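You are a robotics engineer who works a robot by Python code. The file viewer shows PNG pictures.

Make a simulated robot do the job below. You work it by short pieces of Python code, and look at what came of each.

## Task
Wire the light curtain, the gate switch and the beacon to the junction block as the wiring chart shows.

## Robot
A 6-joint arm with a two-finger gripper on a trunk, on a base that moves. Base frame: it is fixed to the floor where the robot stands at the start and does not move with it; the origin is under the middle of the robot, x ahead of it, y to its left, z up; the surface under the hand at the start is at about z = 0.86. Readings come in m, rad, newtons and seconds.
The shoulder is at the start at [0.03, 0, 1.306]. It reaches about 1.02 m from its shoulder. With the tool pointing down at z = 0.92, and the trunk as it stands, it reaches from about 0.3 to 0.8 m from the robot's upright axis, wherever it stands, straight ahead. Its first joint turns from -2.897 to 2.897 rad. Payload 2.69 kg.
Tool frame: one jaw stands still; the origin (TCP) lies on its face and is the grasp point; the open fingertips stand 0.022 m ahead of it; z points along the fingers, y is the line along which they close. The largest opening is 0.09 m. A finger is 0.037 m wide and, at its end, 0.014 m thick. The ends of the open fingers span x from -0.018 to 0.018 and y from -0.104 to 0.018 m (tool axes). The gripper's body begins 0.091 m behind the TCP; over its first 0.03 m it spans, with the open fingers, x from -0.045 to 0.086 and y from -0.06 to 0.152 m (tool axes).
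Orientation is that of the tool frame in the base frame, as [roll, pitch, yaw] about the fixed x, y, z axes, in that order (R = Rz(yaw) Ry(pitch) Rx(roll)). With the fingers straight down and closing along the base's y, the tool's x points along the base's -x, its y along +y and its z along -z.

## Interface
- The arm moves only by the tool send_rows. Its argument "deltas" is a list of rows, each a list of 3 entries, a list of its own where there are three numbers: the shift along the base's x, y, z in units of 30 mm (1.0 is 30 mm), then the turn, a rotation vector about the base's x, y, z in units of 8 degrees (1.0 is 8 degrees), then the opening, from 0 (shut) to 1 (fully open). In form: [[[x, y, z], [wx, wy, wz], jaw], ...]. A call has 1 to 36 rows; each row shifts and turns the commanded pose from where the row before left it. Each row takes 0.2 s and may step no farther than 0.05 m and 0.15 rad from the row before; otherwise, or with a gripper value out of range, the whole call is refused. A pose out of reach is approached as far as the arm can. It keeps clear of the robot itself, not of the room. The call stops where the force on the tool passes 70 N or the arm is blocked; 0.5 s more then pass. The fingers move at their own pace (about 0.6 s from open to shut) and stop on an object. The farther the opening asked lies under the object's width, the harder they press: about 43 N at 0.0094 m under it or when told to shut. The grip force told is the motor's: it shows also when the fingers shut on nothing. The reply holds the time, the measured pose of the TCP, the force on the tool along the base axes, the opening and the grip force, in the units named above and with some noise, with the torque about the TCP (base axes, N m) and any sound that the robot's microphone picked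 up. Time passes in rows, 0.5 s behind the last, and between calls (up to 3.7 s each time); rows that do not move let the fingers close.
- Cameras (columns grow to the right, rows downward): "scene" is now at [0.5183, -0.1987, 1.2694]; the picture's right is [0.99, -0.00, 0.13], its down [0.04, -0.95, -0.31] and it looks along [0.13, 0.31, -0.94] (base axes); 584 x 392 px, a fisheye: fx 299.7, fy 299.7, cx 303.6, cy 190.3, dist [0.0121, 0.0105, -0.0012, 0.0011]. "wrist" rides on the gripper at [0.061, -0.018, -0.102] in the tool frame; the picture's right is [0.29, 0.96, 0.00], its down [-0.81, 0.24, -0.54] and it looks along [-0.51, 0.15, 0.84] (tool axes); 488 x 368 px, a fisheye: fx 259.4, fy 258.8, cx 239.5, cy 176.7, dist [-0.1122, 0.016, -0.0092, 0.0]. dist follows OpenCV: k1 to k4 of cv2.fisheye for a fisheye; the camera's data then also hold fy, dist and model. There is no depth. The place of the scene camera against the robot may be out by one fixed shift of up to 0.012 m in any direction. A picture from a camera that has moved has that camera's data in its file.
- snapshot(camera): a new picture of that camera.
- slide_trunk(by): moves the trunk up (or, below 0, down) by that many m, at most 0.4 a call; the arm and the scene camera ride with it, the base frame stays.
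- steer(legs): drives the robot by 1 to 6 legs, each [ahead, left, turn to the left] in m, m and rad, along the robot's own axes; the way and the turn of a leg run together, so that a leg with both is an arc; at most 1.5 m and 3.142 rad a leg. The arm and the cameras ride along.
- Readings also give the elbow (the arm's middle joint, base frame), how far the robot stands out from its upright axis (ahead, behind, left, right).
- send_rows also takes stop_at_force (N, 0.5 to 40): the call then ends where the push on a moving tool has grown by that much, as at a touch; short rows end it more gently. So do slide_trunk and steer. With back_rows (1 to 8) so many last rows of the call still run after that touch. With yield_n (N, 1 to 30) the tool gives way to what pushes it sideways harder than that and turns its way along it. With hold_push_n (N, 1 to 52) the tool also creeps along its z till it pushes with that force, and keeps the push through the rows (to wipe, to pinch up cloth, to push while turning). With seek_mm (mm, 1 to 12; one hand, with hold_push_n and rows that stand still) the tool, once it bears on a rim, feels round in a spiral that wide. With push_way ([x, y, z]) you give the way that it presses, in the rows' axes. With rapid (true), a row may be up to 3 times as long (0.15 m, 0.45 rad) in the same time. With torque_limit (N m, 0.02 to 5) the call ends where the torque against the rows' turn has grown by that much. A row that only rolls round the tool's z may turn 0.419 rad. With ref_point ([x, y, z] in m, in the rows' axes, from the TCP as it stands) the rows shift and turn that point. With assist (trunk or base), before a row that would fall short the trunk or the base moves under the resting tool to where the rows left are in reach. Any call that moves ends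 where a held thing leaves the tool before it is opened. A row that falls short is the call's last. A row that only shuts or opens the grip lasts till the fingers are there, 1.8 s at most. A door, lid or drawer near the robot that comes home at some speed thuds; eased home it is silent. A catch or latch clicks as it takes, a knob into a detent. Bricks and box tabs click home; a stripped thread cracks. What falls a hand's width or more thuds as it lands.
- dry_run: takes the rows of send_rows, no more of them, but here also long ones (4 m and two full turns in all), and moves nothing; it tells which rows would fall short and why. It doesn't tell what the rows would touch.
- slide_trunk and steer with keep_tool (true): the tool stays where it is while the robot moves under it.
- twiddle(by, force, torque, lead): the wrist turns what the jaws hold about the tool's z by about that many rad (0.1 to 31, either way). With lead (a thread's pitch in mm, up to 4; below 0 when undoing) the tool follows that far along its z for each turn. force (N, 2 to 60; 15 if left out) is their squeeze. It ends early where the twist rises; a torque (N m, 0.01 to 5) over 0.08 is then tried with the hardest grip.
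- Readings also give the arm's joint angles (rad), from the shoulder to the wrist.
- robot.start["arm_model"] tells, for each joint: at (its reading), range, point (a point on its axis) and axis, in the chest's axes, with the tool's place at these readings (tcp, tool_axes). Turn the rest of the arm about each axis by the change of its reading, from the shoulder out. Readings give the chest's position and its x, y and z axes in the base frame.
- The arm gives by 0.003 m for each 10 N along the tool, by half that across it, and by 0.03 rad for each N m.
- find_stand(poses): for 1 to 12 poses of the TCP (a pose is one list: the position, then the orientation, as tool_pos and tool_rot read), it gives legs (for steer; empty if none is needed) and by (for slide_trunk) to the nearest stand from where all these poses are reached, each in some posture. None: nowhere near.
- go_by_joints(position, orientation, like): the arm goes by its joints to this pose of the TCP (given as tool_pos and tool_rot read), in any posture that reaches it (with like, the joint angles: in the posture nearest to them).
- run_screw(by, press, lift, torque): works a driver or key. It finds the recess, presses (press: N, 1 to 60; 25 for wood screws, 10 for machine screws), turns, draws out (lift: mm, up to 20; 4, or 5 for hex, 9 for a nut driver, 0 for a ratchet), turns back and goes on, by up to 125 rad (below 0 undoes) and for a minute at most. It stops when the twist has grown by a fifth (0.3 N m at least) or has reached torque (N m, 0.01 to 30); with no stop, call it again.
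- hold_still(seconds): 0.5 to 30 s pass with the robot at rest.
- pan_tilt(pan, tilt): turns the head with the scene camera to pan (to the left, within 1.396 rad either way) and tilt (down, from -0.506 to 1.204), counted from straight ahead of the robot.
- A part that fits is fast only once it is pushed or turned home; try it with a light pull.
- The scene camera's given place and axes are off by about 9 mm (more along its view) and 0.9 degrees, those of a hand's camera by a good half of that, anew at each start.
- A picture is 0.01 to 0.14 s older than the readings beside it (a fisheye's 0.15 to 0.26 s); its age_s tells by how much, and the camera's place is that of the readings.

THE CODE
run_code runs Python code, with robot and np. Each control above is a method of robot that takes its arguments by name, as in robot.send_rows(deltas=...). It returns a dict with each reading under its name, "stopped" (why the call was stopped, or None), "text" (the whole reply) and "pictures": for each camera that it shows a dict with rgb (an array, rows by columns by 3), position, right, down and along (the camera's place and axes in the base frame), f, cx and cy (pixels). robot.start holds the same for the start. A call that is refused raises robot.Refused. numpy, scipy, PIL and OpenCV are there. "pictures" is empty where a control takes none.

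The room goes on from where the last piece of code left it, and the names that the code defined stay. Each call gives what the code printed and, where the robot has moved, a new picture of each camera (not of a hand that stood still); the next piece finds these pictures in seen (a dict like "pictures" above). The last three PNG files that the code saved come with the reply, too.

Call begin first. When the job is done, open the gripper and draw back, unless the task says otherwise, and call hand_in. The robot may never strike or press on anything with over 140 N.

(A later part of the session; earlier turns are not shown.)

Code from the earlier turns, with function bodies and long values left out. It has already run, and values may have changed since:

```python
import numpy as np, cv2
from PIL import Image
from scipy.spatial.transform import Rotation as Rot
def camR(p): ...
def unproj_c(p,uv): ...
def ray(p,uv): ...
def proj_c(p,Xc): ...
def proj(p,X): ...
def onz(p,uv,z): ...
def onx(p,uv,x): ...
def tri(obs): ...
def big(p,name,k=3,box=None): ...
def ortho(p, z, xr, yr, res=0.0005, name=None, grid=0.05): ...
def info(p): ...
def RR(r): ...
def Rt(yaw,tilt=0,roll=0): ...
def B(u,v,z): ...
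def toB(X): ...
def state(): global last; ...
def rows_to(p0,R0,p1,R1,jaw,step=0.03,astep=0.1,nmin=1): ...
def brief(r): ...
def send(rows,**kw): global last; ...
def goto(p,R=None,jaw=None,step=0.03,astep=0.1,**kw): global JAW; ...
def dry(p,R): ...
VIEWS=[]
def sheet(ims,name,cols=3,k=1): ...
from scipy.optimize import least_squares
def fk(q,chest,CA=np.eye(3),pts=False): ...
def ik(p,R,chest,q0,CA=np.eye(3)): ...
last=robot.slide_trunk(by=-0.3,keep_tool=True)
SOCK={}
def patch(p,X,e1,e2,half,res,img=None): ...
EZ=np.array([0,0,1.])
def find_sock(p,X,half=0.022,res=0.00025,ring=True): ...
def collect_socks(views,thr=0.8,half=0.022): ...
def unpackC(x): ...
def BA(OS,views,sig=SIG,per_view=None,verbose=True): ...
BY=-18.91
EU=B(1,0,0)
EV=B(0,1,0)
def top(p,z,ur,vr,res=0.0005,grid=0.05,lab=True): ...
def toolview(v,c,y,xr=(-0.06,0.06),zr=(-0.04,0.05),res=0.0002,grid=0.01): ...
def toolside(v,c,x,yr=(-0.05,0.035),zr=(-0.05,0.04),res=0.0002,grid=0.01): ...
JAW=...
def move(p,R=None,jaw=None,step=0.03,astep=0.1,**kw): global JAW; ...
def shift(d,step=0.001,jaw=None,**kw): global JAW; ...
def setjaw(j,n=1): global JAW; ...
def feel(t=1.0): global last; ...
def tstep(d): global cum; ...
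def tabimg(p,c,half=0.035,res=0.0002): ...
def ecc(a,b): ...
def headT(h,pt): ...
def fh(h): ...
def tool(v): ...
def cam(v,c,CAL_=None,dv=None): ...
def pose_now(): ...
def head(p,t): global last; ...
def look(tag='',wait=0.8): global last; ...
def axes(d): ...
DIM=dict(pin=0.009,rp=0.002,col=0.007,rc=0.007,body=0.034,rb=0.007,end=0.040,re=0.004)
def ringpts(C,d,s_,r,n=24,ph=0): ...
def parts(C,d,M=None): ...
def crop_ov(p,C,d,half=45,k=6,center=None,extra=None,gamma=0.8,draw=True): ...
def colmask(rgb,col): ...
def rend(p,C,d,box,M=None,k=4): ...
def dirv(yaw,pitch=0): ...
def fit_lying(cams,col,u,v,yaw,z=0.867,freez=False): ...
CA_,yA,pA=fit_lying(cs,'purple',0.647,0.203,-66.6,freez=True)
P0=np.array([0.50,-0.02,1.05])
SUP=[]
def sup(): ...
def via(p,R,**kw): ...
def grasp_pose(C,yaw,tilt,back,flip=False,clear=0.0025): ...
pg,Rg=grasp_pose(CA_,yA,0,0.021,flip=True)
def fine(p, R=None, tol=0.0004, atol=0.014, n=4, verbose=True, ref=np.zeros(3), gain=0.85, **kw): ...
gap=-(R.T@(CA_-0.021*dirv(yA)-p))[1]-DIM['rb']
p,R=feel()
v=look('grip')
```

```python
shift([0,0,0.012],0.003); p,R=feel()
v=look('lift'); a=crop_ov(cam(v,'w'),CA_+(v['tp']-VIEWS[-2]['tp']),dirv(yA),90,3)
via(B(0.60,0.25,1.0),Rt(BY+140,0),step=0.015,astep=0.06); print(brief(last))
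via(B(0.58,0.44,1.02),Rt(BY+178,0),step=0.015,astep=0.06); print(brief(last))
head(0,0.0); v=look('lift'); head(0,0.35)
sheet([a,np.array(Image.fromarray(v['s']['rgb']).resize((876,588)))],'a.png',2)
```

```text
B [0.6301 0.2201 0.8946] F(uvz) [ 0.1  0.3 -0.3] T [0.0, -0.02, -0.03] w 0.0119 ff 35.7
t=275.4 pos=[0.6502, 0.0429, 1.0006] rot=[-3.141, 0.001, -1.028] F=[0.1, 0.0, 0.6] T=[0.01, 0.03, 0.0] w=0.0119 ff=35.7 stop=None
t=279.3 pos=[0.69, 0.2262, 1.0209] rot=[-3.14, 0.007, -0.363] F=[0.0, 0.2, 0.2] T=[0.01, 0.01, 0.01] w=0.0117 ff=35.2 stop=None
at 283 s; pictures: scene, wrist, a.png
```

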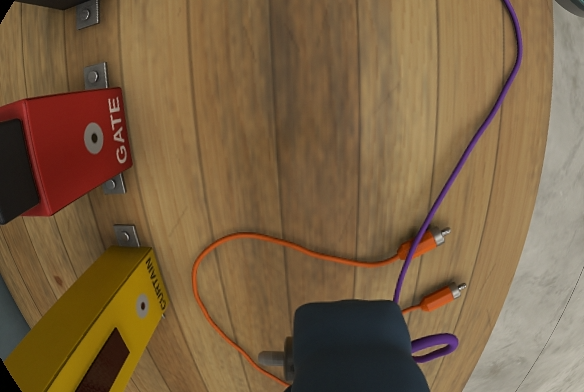

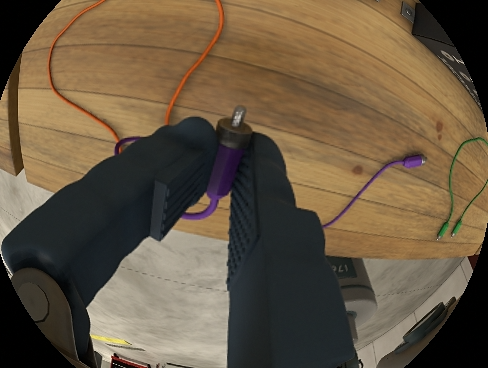

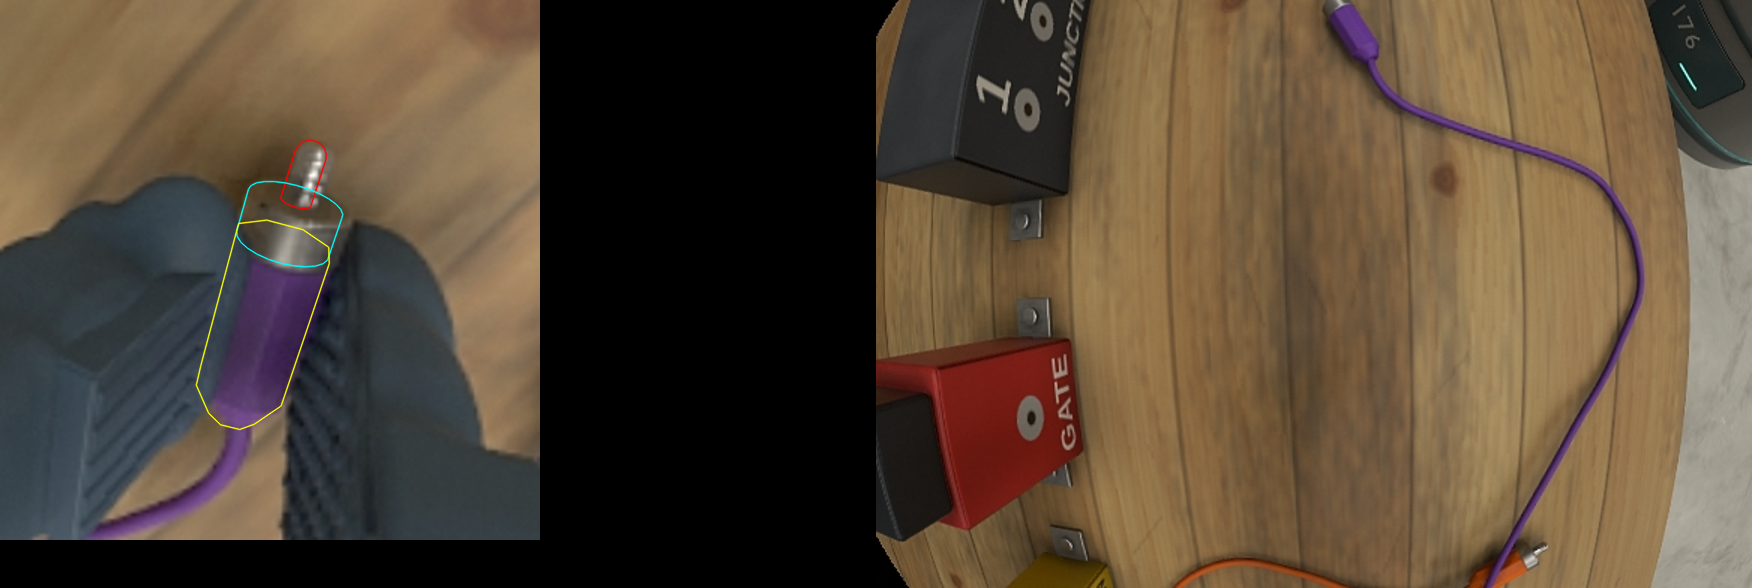

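```python
via(B(0.62,0.33,0.98),Rt(BY+165,0),step=0.015,astep=0.06)
via(B(0.625,0.30,0.90),Rt(BY+160,0),step=0.012,astep=0.06); print(brief(last))
v=look('place'); big(v['w'],'a.png',2.2)
```

```text
t=287.6 pos=[0.6906, 0.083, 0.8997] rot=[-3.135, 0.005, -0.676] F=[-0.3, -0.4, 0.3] T=[0.01, 0.03, -0.03] w=0.0117 ff=34.8 stop=None
at 288 s; pictures: scene, wrist, a.png
```

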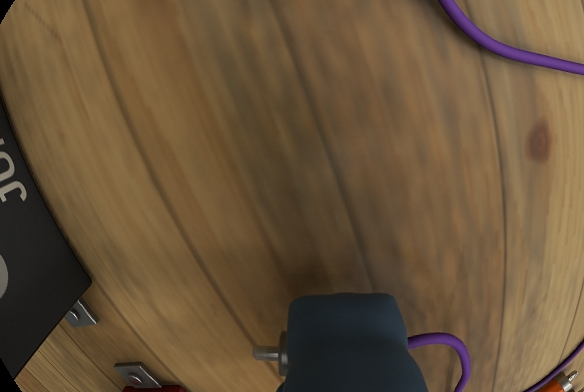

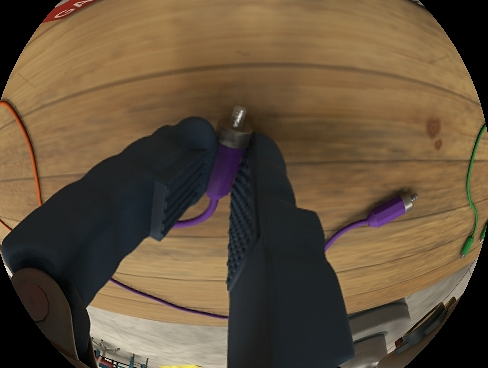

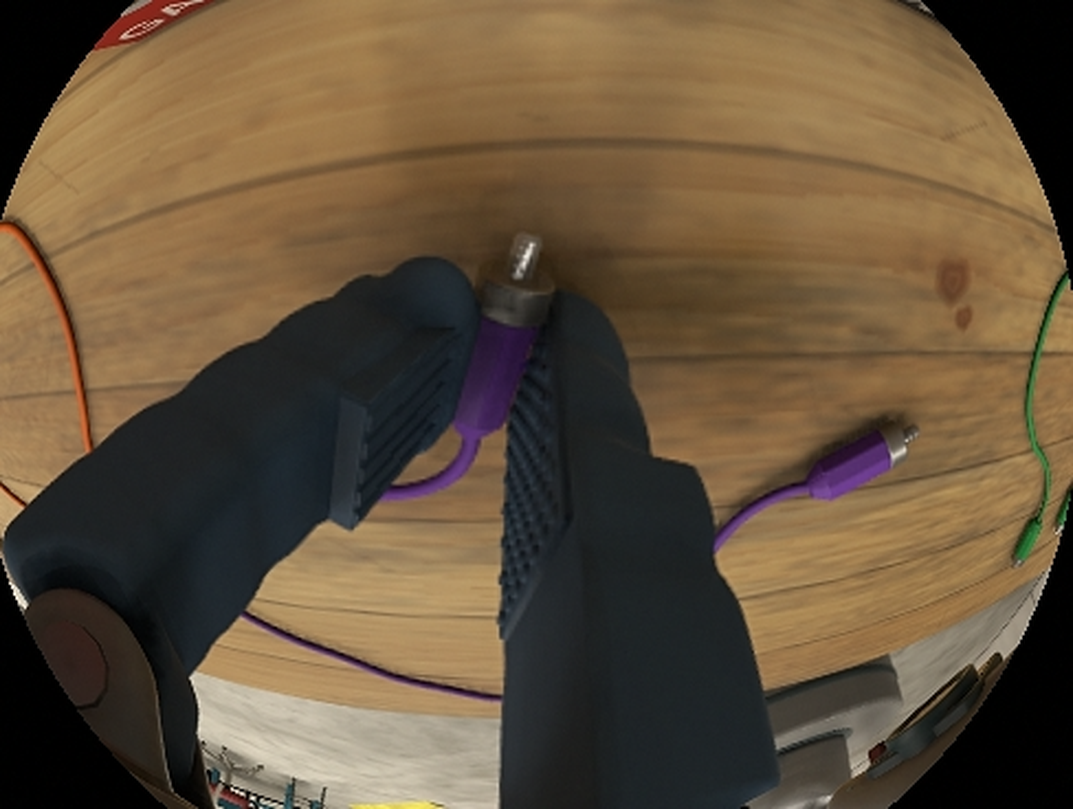

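```python
p,R=pose_now(); shift([0,0,0.8865-p[2]],0.003,stop_at_force=4); r=shift([0,0,-0.006],0.0005,stop_at_force=3); p,R=feel()
Cpl=p+R@np.array([0.020,-0.0065,0.0138])
for j in (0.1,0.15,0.2,0.27): setjaw(j)
shift(R[:,1]*0.002+[0,0,0.0005],0.001)
shift([0,0,0.03],0.005); v1=look('placed')
via(B(0.52,0.28,1.08),Rt(BY+60,0)); via(B(0.52,0.26,1.10),Rt(BY,0)); head(0,0.0); v2=look('placed'); head(0,0.35)
print(toB(Cpl))
sheet([v1['w']['rgb'],top(cam(v2,'s'),0.864,(0.35,0.8),(0.1,0.7),0.0006)],'a.png',2)
```

```text
STOPPED: stopped in row 12: the force on the tool changed by as much as was asked; the commanded pose now lies on the row's line, as far along as the tool got
  B [0.6255 0.3024 0.8821] F(uvz) [1.8 0.3 1.1] T [0.0, -0.06, 0.0] w 0.0117 ff 35.8
[0.6465 0.3018 0.8683]
at 309 s; pictures: scene, wrist, a.png
```

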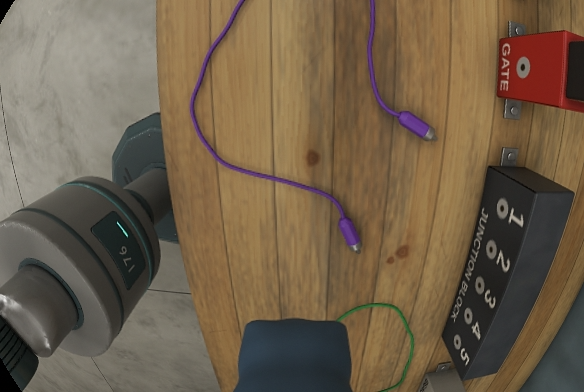

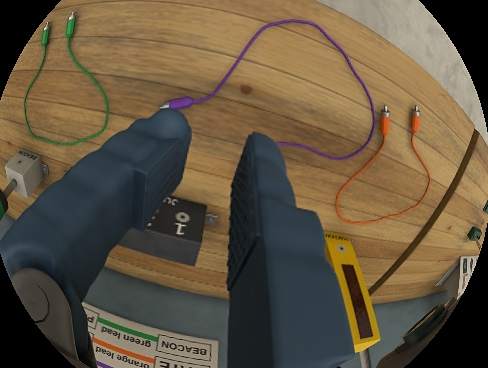

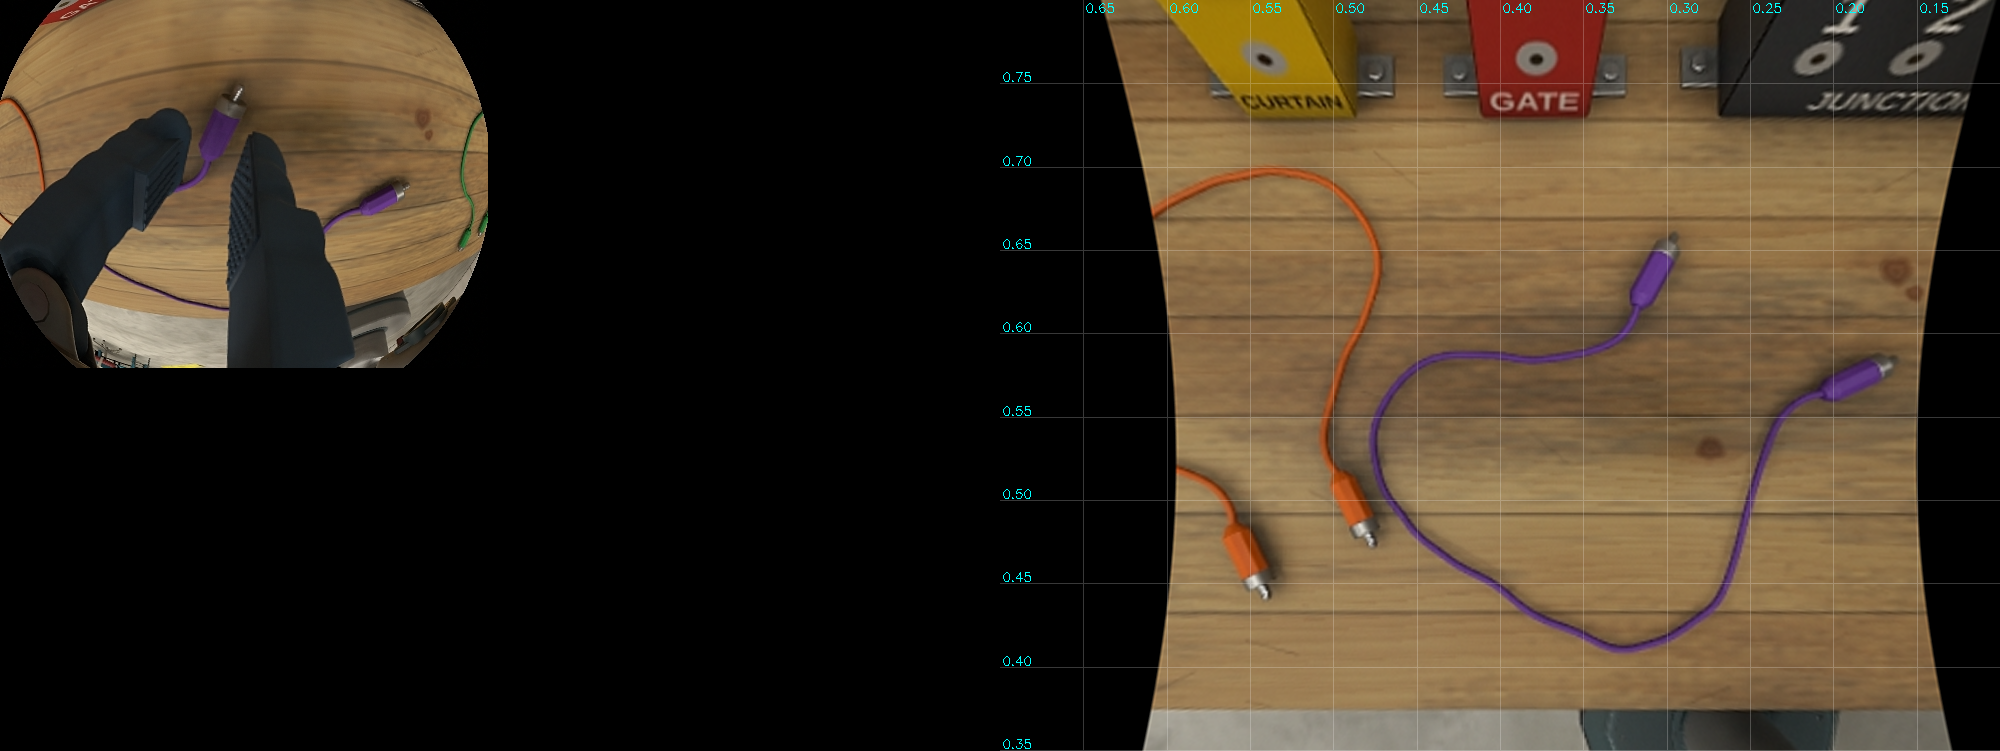

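```python
via(B(0.60,0.25,0.95),Rt(BY-20,16)); v3=look('plug')
cs=[cam(v3,'s'),cam(v2,'s'),cam(v1,'w')]
CA_,yA,pA=fit_lying(cs,'purple',0.648,0.302,-25,z=0.868,freez=True)
TILT=17
pg,Rg=grasp_pose(CA_,yA,TILT,0.0262)
via(pg+[0,0,0.03],Rg); fine(pg+[0,0,0.018],Rg)
v=look('pre'); print(v['q'],v['r']['stands out'])
sheet([crop_ov(p,CA_,dirv(yA),65,4) for p in cs]+[crop_ov(cam(v,c),CA_,dirv(yA),65,4) for c in 'sw'],'a.png',3)
```

```text
collar [0.6497 0.3009 0.869 ] yaw -27.8 pitch 0.4 cost 525.3
fine 4 err mm [-0.22  0.21 -0.18] mrad [-5.5  3.8 -0. ]
[-0.236, 0.709, 0.0, 1.396, -0.328, 0.902, 1.239] [0.793, 0.27, 0.27, 0.27]
at 319 s; pictures: scene, wrist, a.png
```

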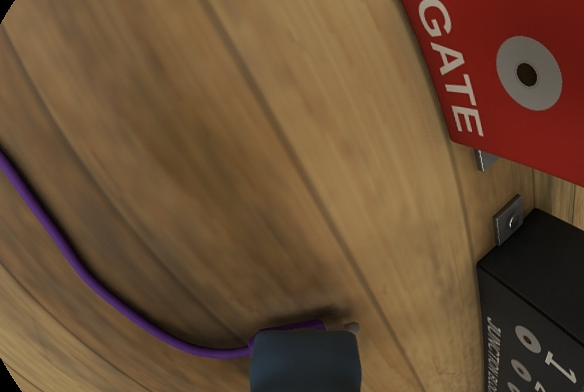

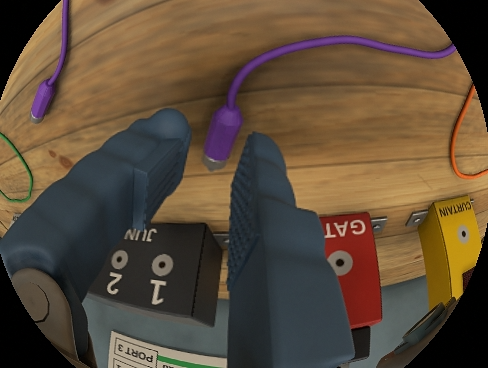

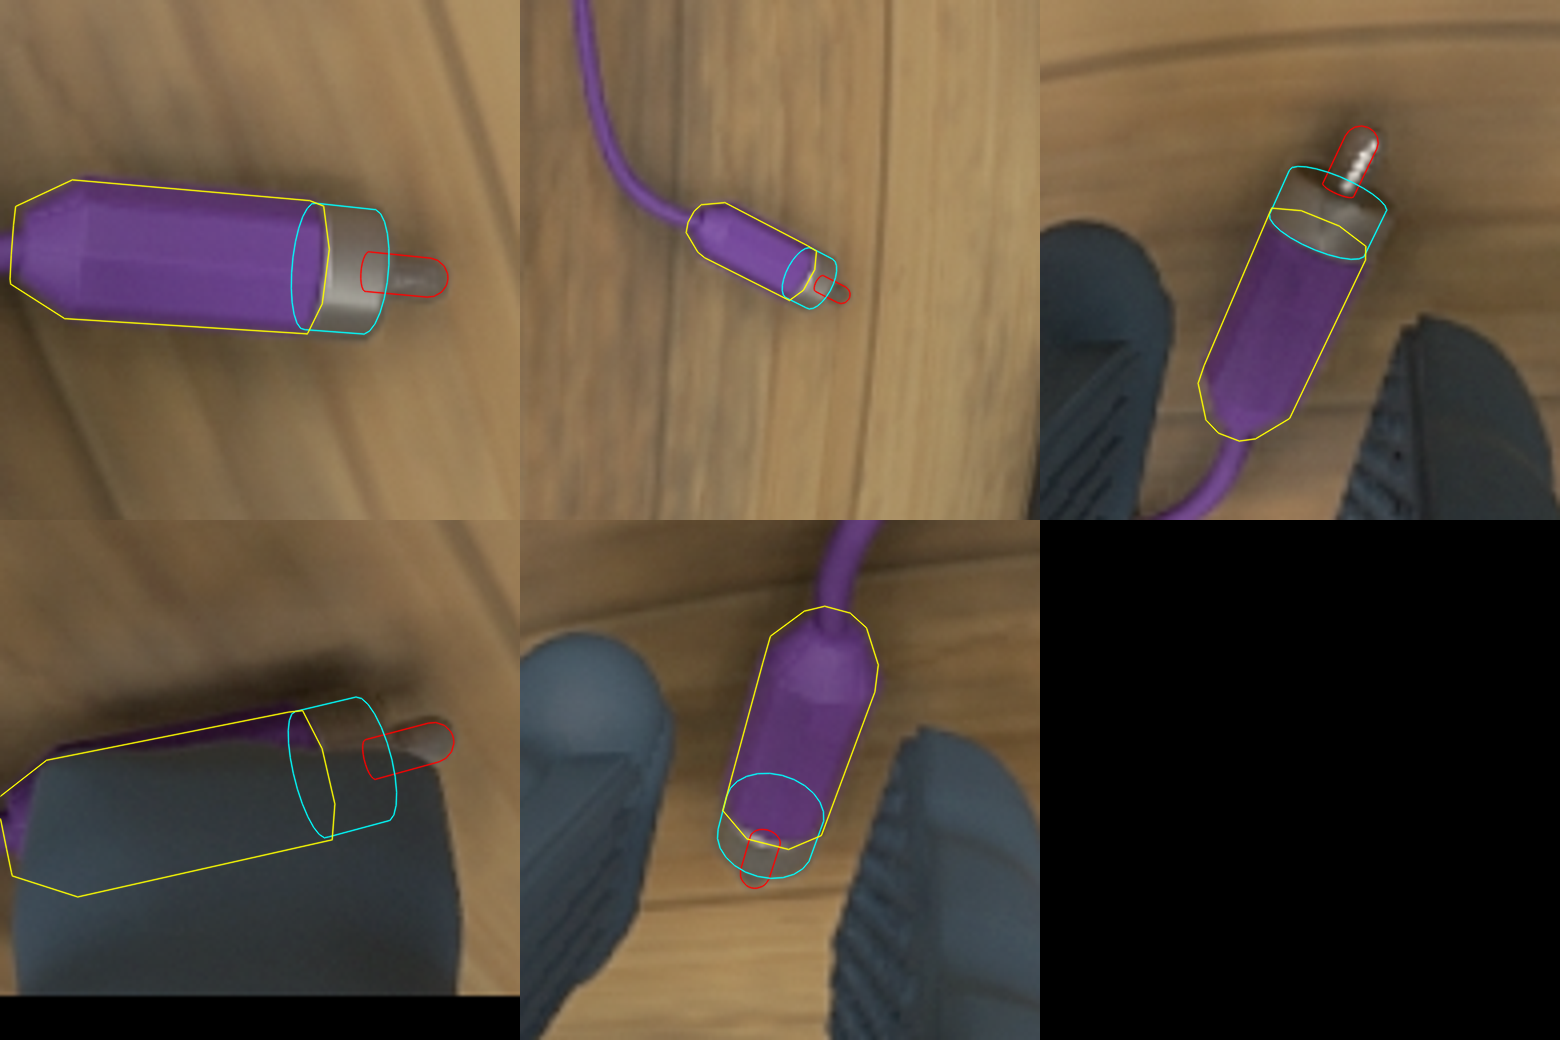

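```python
def grip(C,yaw,pg,Rg,back=0.021):
    fine(pg+[0,0,0.003],Rg,stop_at_force=5,n=3)
    r=shift([0,0,-0.0055],0.0005,stop_at_force=3); p,R=feel()
    gap=-(R.T@(C-back*dirv(yaw)-p))[1]-DIM['rb']
    shift(-Rg[:,1]*(gap-0.0003),0.001); p,R=feel(0.5); Ct=R.T@(C-p); dt=R.T@dirv(yaw); print('collar in tool',Ct,'dir',dt)
    for j in (0.19,0.13,0.0):
        setjaw(j); feel(0.5)
    return Ct,dt
Ct,dt=grip(CA_,yA,pg,Rg)
vg=look('grip')
shift([0,0,0.015],0.003); feel(); v=look('held')
def held_ov(v,c,Ct,dt,half=70,k=4,**kw): return crop_ov(cam(v,c),v['tp']+v['tR']@Ct,v['tR']@dt,half,k,**kw)
sheet([held_ov(x,c,Ct,dt,70,4) for x in (vg,v) for c in 'sw'],'a.png',2)
```

```text
fine 3 err mm [ 0.35 -0.19 -0.05] mrad [-3.7  2.   0.1]
STOPPED: stopped in row 11: the force on the tool changed by as much as was asked; the commanded pose now lies on the row's line, as far along as the tool got
  B [0.6306 0.322  0.8856] F(uvz) [-1.6  0.1  1.8] T [0.02, 0.04, -0.03] w 0.0247 ff 0.1
  B [0.6296 0.3202 0.8857] F(uvz) [-0.2  2.1  2.2] T [0.01, -0.03, -0.03] w 0.0247 ff 0.1
collar in tool [-0.0208 -0.0078  0.0237] dir [-0.9565  0.0003  0.2918]
  B [0.6294 0.3196 0.8856] F(uvz) [-1.6 -1.4  1.7] T [0.04, 0.06, -0.01] w 0.0176 ff 0.1
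  B [0.6296 0.3199 0.8856] F(uvz) [-0.4 -0.1  0.9] T [-0.01, 0.02, 0.02] w 0.0124 ff 3.6
  B [0.6297 0.3199 0.8856] F(uvz) [-0.7 -0.4  1.6] T [-0.04, 0.01, -0.02] w 0.0098 ff 43.1
STOPPED: stopped in row 4: the held thing left the tool; the commanded pose is now the measured one
  B [0.63   0.3199 0.8897] F(uvz) [-0.9 -0.1 -0.2] T [-0.01, -0.03, 0.0] w 0.0 ff 14.0
at 336 s; pictures: scene, wrist, a.png
```

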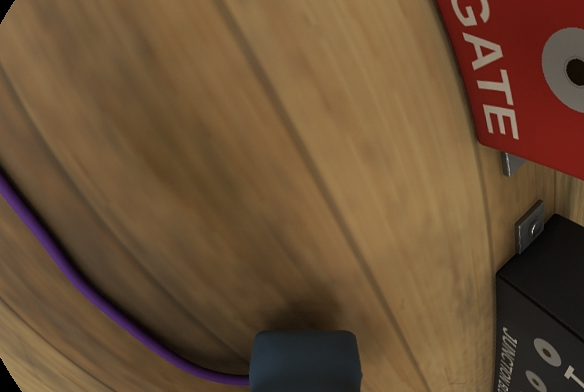

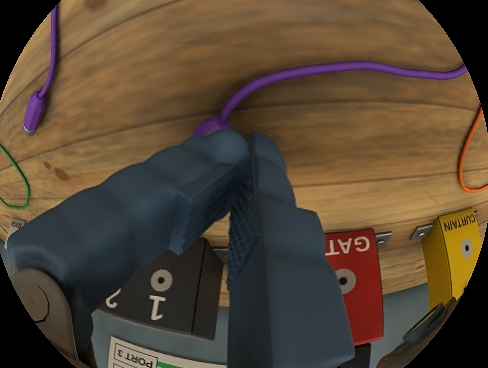

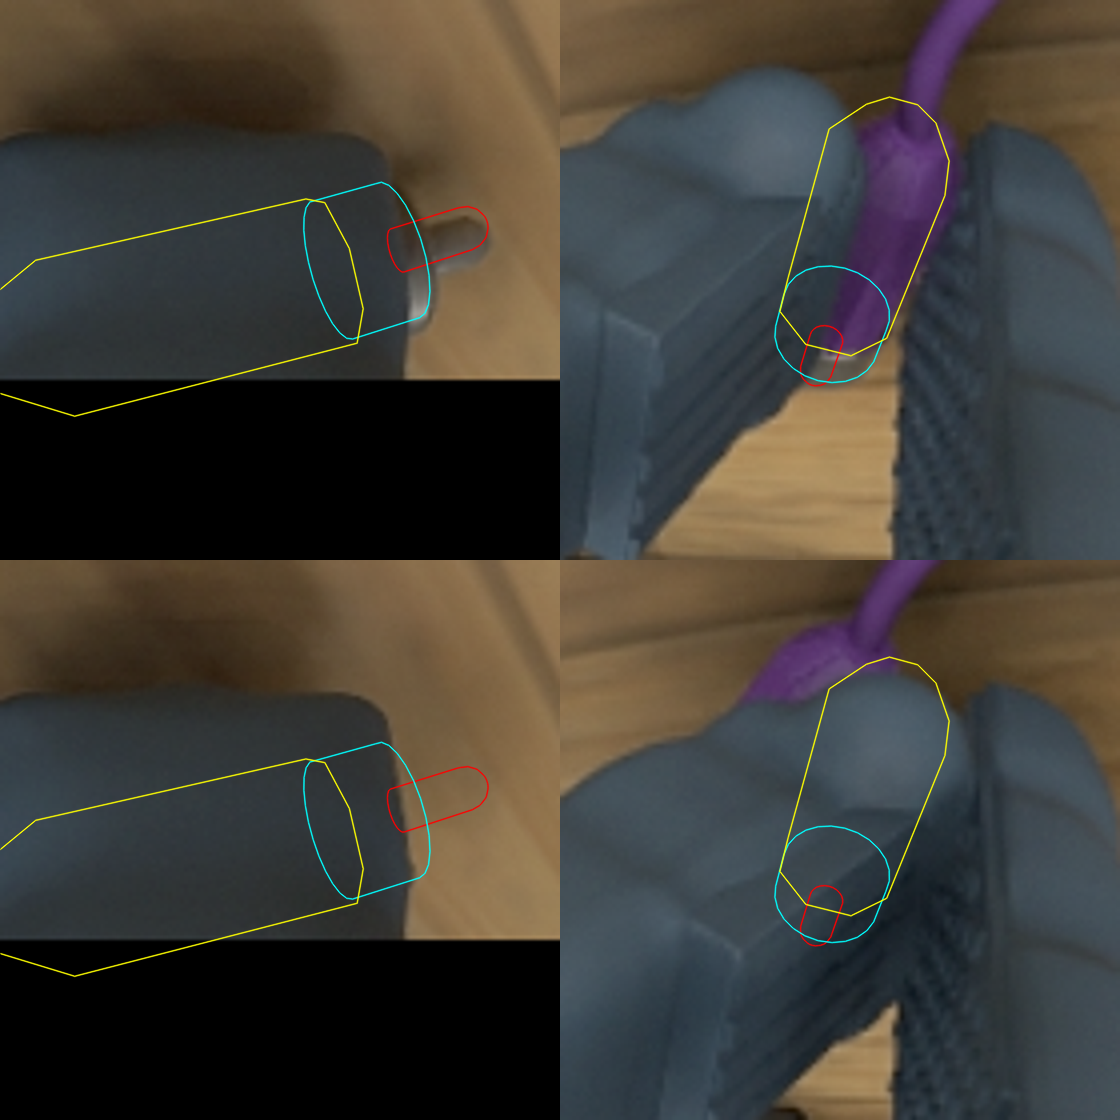

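```python
shift([0,0,0.04],0.005); setjaw(0.27); v1=look('slip')
P0=np.array([0.55,0.05,1.05]); via(P0,Rt(0,0)); setjaw(0.14)
for pt in((0.5,0.35),(1.0,0.2)):
    head(*pt); sup()
for tilt in (-4,3,6,9,12):
    move(P0,Rt(0,tilt)); print(tilt,end=' '); sup()
for yaw in (20,45):
    move(P0,Rt(yaw,0)); print('yaw',yaw,end=' '); sup()
move(P0,Rt(0,0)); head(0,0.35); setjaw(0.27)
big(v1['w'],'a.png',2)
```

```text
dir(tool) [-1.  0.  0.] ext 0.045 [0.499, 0.349]
dir(tool) [-1.  0.  0.] ext 0.045 [1.0, 0.201]
-4 dir(tool) [-1.   -0.   -0.07] ext 0.0611 [1.0, 0.201]
3 dir(tool) [-1.    0.01  0.05] ext 0.0404 [1.0, 0.201]
6 dir(tool) [-0.99  0.    0.11] ext 0.0358 [1.0, 0.201]
9 dir(tool) [-0.99  0.    0.15] ext 0.0316 [1.0, 0.201]
12 dir(tool) [-0.98  0.    0.21] ext 0.0257 [1.0, 0.201]
yaw 20 dir(tool) [-0.94 -0.34  0.  ] ext 0.0475 [1.0, 0.201]
yaw 45 dir(tool) [-0.71 -0.71 -0.  ] ext 0.0595 [1.0, 0.201]
at 360 s; pictures: scene, wrist, a.png
```

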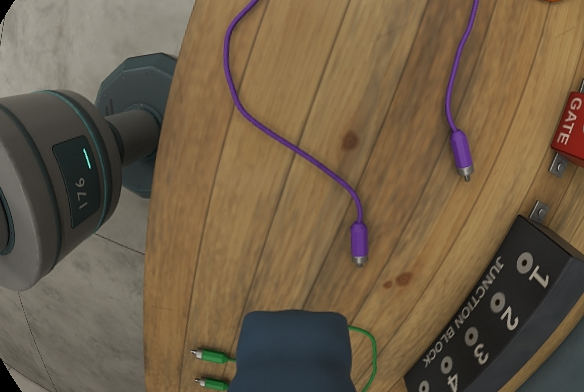

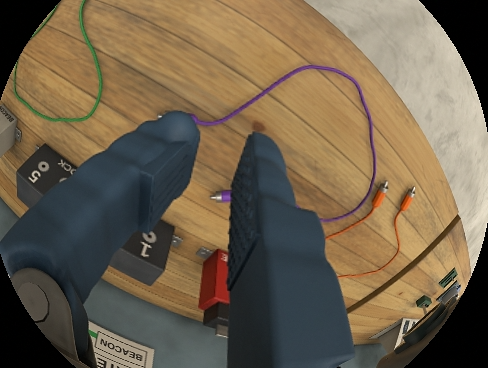

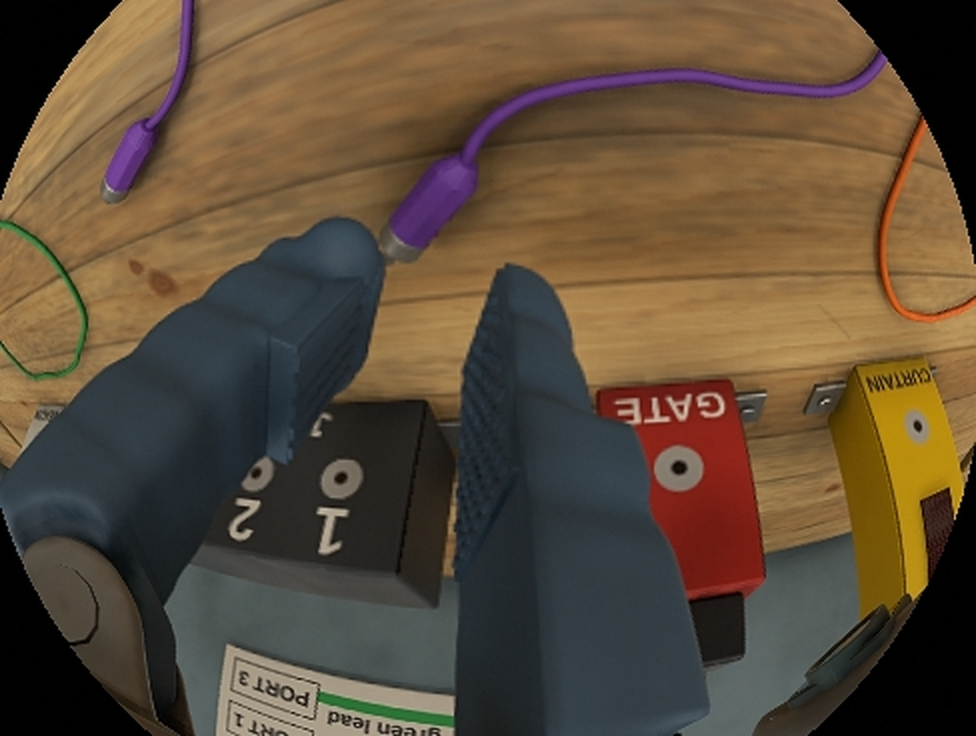

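```python
via(B(0.60,0.23,0.96),Rt(BY-20,10)); v3=look('plug')
cs=[cam(v3,'s'),cam(v1,'w')]
im=top(cs[0],0.868,(0.58,0.68),(0.25,0.35),0.0002,0.01)
CA_,yA,pA=fit_lying(cs,'purple',0.645,0.290,-42,z=0.868,freez=True)
sheet([im]+[crop_ov(p,CA_,dirv(yA),62,4) for p in cs],'a.png',3)
```

```text
collar [0.6388 0.2861 0.8688] yaw -47.9 pitch 1.1 cost 286.4
at 363 s; pictures: scene, wrist, a.png
```

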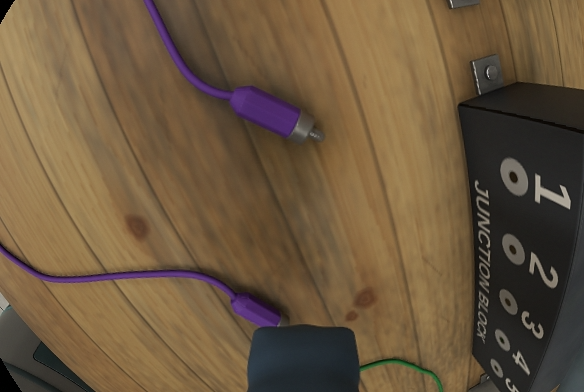

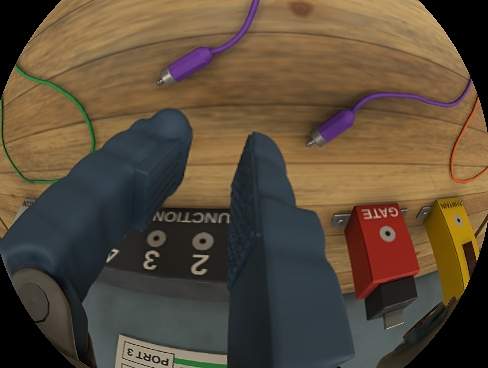

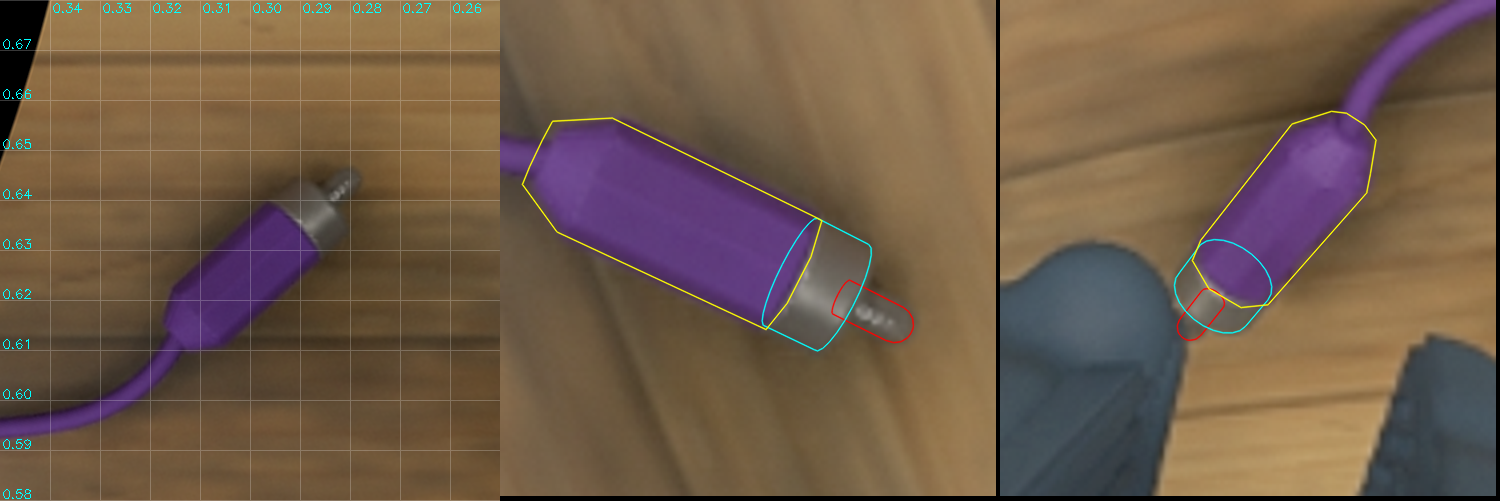

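```python
def base_to(v,u=0.0,**kw):
    global last
    x,y,a=last['robot x, y, heading']; d=B(u,v,0)[:2]-np.array([x,y]); c,s_=np.cos(a),np.sin(a)
    last=robot.steer(legs=[[float(c*d[0]+s_*d[1]),float(-s_*d[0]+c*d[1]),float(-a)]],**kw)
    print(last['stopped'],last['robot x, y, heading'],brief(last))
def check_socks(vs,half=0.015,show=True):
    out=[]
    for v in vs:
        for c in 'sw':
            p=cam(v,c)
            for k,X in SOCK.items():
                f=find_sock(p,X,half)
                if f and f['score']>0.88 and np.linalg.norm(X-p['position'])<0.3:
                    out.append((p,k,f['uv'])); 
                    if show: print(' ',c,k,np.round(toB(f['X']-X)[1:]*1000,2),end=';')
    print()
    def f(x): return np.concatenate([proj(p,SOCK[k]+x*1e-3)[0]-uv for p,k,uv in out]+[x*0.02])
    o=least_squares(f,np.zeros(3)); print('socket shift mm (u,v,z)',np.round(toB(o.x),2),'rms px',round(float(np.sqrt((o.fun**2).mean())),2),len(out)); return o.x*1e-3
via(B(0.58,0.2,1.0),Rt(BY,15)); check_socks([look('loc')])
base_to(-0.07)
check_socks([look('loc')])
```

```text
s p1 [-0.08  0.01];  s p2 [0.03 0.02];  s p3 [-0.07 -0.  ];  s p4 [0.09 0.1 ];  w p2 [-0.12 -0.08];
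socket shift mm (u,v,z) [ 0.12 -0.11 -0.09] rms px 0.04 5
None [-0.0191, -0.0677, -0.001] t=366.4 pos=[0.591, -0.0655, 1.0001] rot=[-3.139, 0.261, 2.809] F=[0.5, 0.0, 0.6] T=[-0.03, -0.04, -0.01] w=0.0244 ff=0.1 stop=None
  s p1 [-0.13 -0.1 ];  s p2 [-0.06 -0.09];  s p3 [-0.09 -0.1 ];  s p4 [-0.04 -0.04];  s p5 [-0.11 -0.05];  w p3 [-0.09 -0.17];
socket shift mm (u,v,z) [ 0.03 -0.1  -0.11] rms px 0.03 6
at 367 s; pictures: scene, wrist
```

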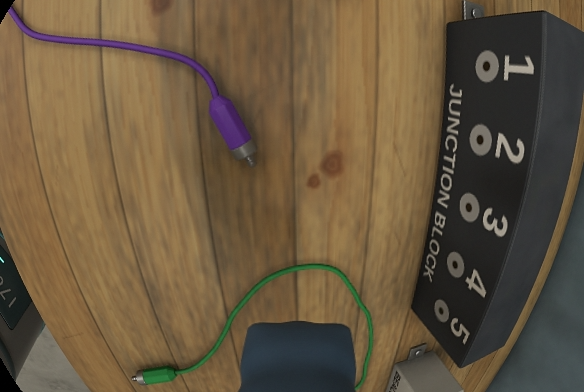

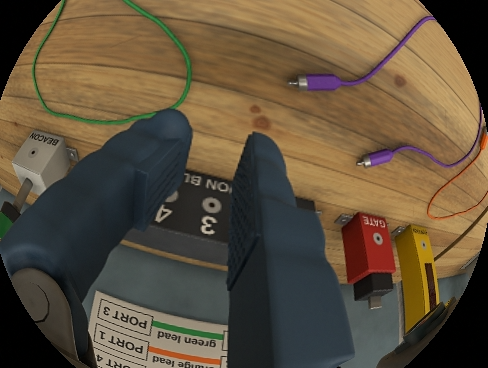

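```python
def front(p,u,vr,zr,res=0.0005,grid=0.02):
    vs=np.arange(vr[1],vr[0],-res); zs=np.arange(zr[1],zr[0],-res); Vv,Z=np.meshgrid(vs,zs)
    P=u*EU+Vv[...,None]*EV+Z[...,None]*EZ
    uv=proj(p,P.reshape(-1,3)).astype(np.float32)
    im=np.ascontiguousarray(cv2.remap(p['rgb'],uv[:,0].reshape(Z.shape),uv[:,1].reshape(Z.shape),cv2.INTER_CUBIC)); ov=im.copy()
    if grid:
        for z in np.arange(np.ceil(zr[0]/grid)*grid,zr[1],grid):
            r=int(round((zr[1]-z)/res)); cv2.line(ov,(0,r),(im.shape[1],r),(255,255,255),1)
            for I in(im,ov): cv2.putText(I,f'{z:.2f}',(2,r-2),0,0.4,(0,255,255),1)
        for y in np.arange(np.ceil(vr[0]/grid)*grid,vr[1],grid):
            c=int(round((vr[1]-y)/res)); cv2.line(ov,(c,0),(c,im.shape[0]),(255,255,255),1)
            for I in(im,ov): cv2.putText(I,f'{y:.2f}',(c+2,12),0,0.35,(0,255,255),1)
    return cv2.addWeighted(im,0.78,ov,0.22,0)
sheet([front(cam(VIEWS[i],'s'),0.7305,vr,(0.85,1.15)) for i,vr in((9,(0.43,0.6)),(10,(0.28,0.45)),(11,(0.14,0.31)),(14,(-0.22,-0.05)))],'a.png',4,1.2)
pg,Rg=grasp_pose(CA_,yA,0,0.0225,flip=True)
via(B(0.56,0.22,1.02),Rt(BY+40,0)); via(B(0.58,0.26,1.02),Rg)
via(pg+[0,0,0.04],Rg); fine(pg+[0,0,0.02],Rg)
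v=look('pre'); print(v['q'])
CA_,yA,pA=fit_lying([cam(v,'w'),cam(v3,'s')],'purple',*toB(CA_)[:2],yA,z=0.8685,freez=True)
sheet([crop_ov(cam(v,c),CA_,dirv(yA),70,4) for c in 'sw'],'b.png',2)
```

```text
fine 4 err mm [-0.4  -0.19  0.1 ] mrad [-3.7  0.3  0.9]
[-0.216, 0.82, 0.0, 1.159, 0.003, 1.157, -1.761]
collar [0.639  0.2863 0.8697] yaw -47.1 pitch 0.8 cost 423.2
at 381 s; pictures: scene, wrist, a.png, b.png
```

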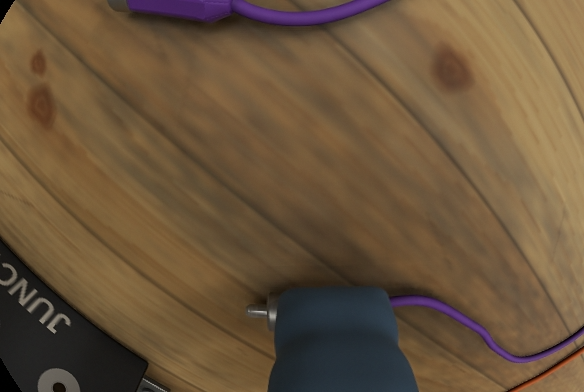

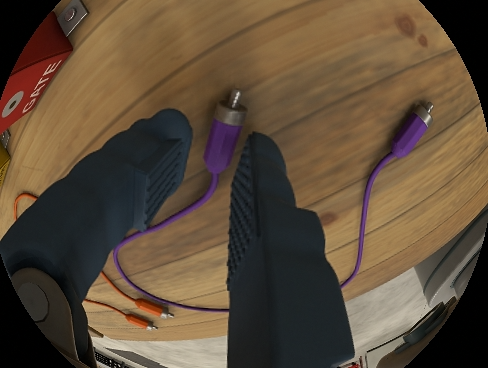

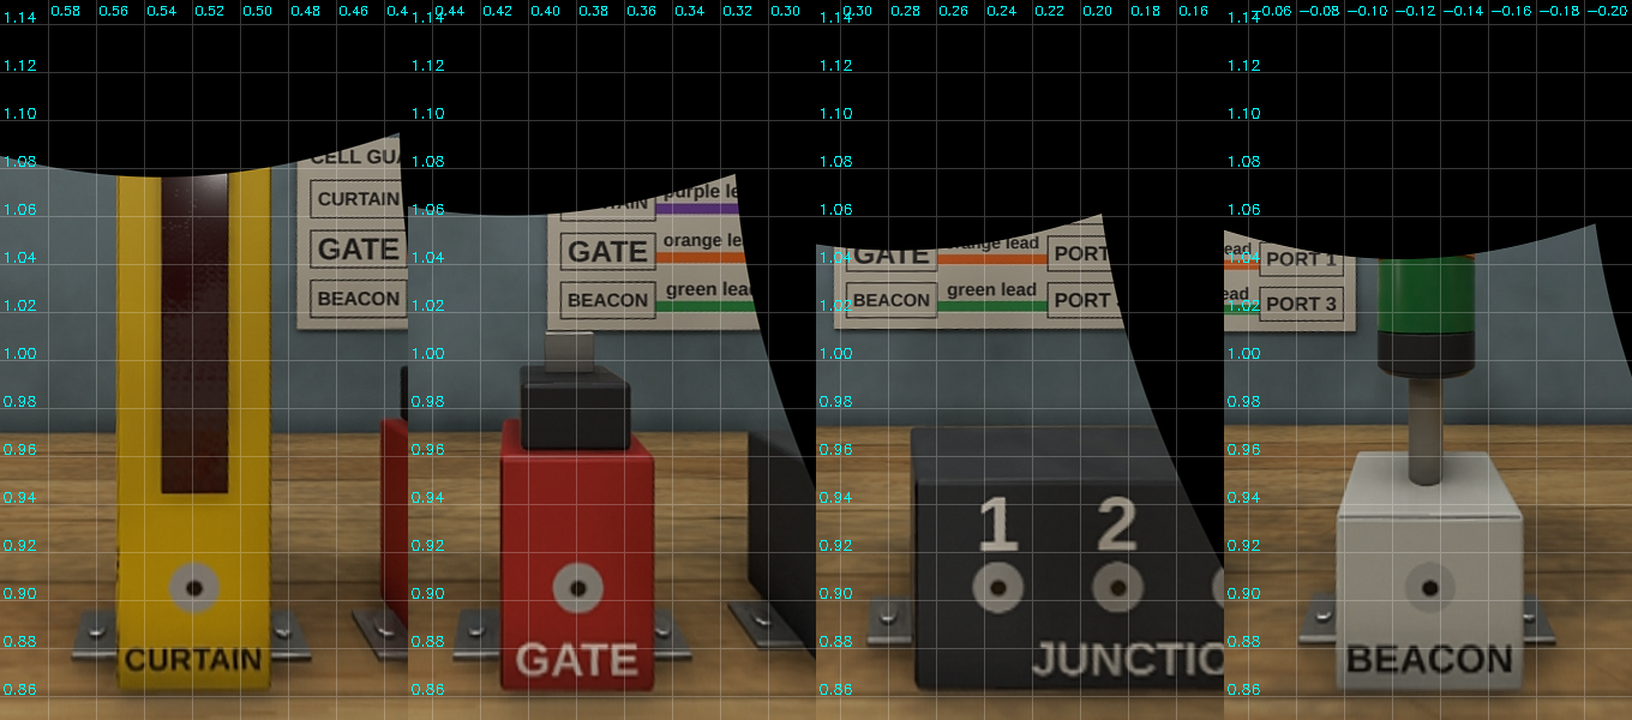

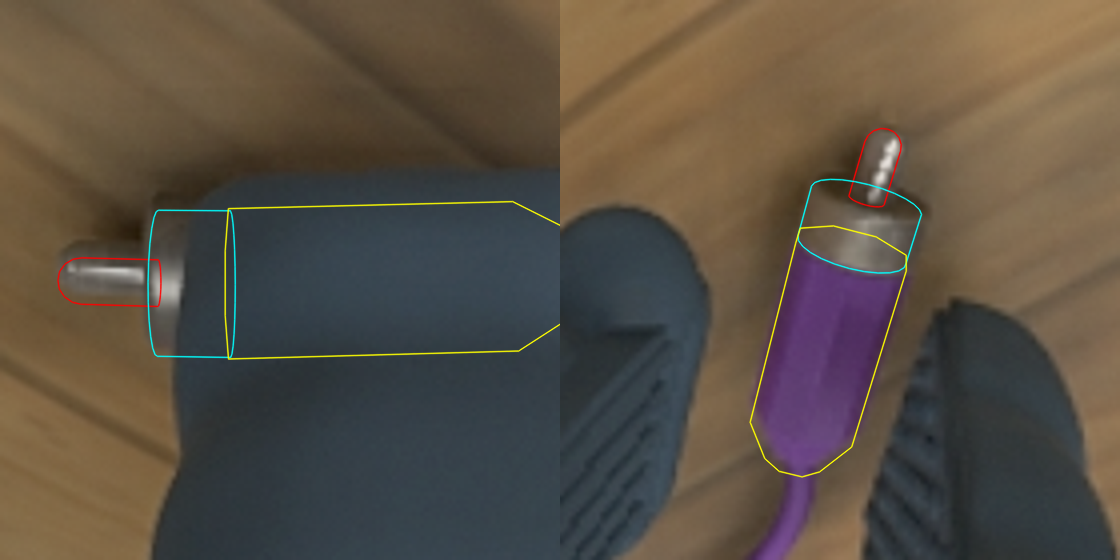

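```python
CA_,yA,pA=fit_lying([cam(v,'w'),cam(v3,'s')],'purple',*toB(CA_)[:2],yA,z=0.868)
pg,Rg=grasp_pose(CA_,yA,0,0.0225,flip=True)
Ct,dt=grip(CA_,yA,pg,Rg)
shift([0,0,0.004],0.001); feel(); 
if last['grip_width']>0.009: shift([0,0,0.03],0.004); feel()
v=look('held'); head(0.3,0.45); vb=look('held'); head(0,0.35)
sheet([held_ov(v,'w',Ct,dt,60,5),held_ov(v,'s',Ct,dt,60,5),held_ov(vb,'s',Ct,dt,60,5)],'a.png',3)
```

```text
collar [0.6388 0.2864 0.868 ] yaw -47.2 pitch 0 cost 437.4
fine 3 err mm [-0.66 -0.26 -0.2 ] mrad [-3.7  0.4 13.4]
STOPPED: stopped in row 11: the force on the tool changed by as much as was asked; the commanded pose now lies on the row's line, as far along as the tool got
  B [0.6169 0.2967 0.8821] F(uvz) [ 0.5 -1.   0.9] T [-0.01, 0.0, -0.03] w 0.0244 ff 0.0
  B [0.6185 0.2972 0.8824] F(uvz) [ 0.5  0.2 -0.2] T [-0.03, 0.0, -0.01] w 0.0244 ff 0.0
collar in tool [ 0.0217 -0.0079  0.0144] dir [ 0.9999 -0.0136 -0.0025]
  B [0.6186 0.2977 0.8827] F(uvz) [ 0.5  0.4 -0.4] T [0.0, -0.03, -0.04] w 0.0169 ff 0.0
  B [0.6187 0.2981 0.8822] F(uvz) [-0.1  0.8 -0.4] T [0.02, 0.01, 0.01] w 0.0125 ff 4.6
  B [0.6187 0.2974 0.8821] F(uvz) [0.8 0.5 0.3] T [0.03, 0.0, 0.0] w 0.0117 ff 41.9
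  B [0.6184 0.298  0.8863] F(uvz) [-0.7  0.1 -0.5] T [-0.04, -0.03, 0.0] w 0.0117 ff 41.6
  B [0.6181 0.2975 0.9168] F(uvz) [-0.1 -1.1  0.1] T [0.01, 0.01, -0.02] w 0.0117 ff 41.0
at 403 s; pictures: scene, wrist, a.png
```

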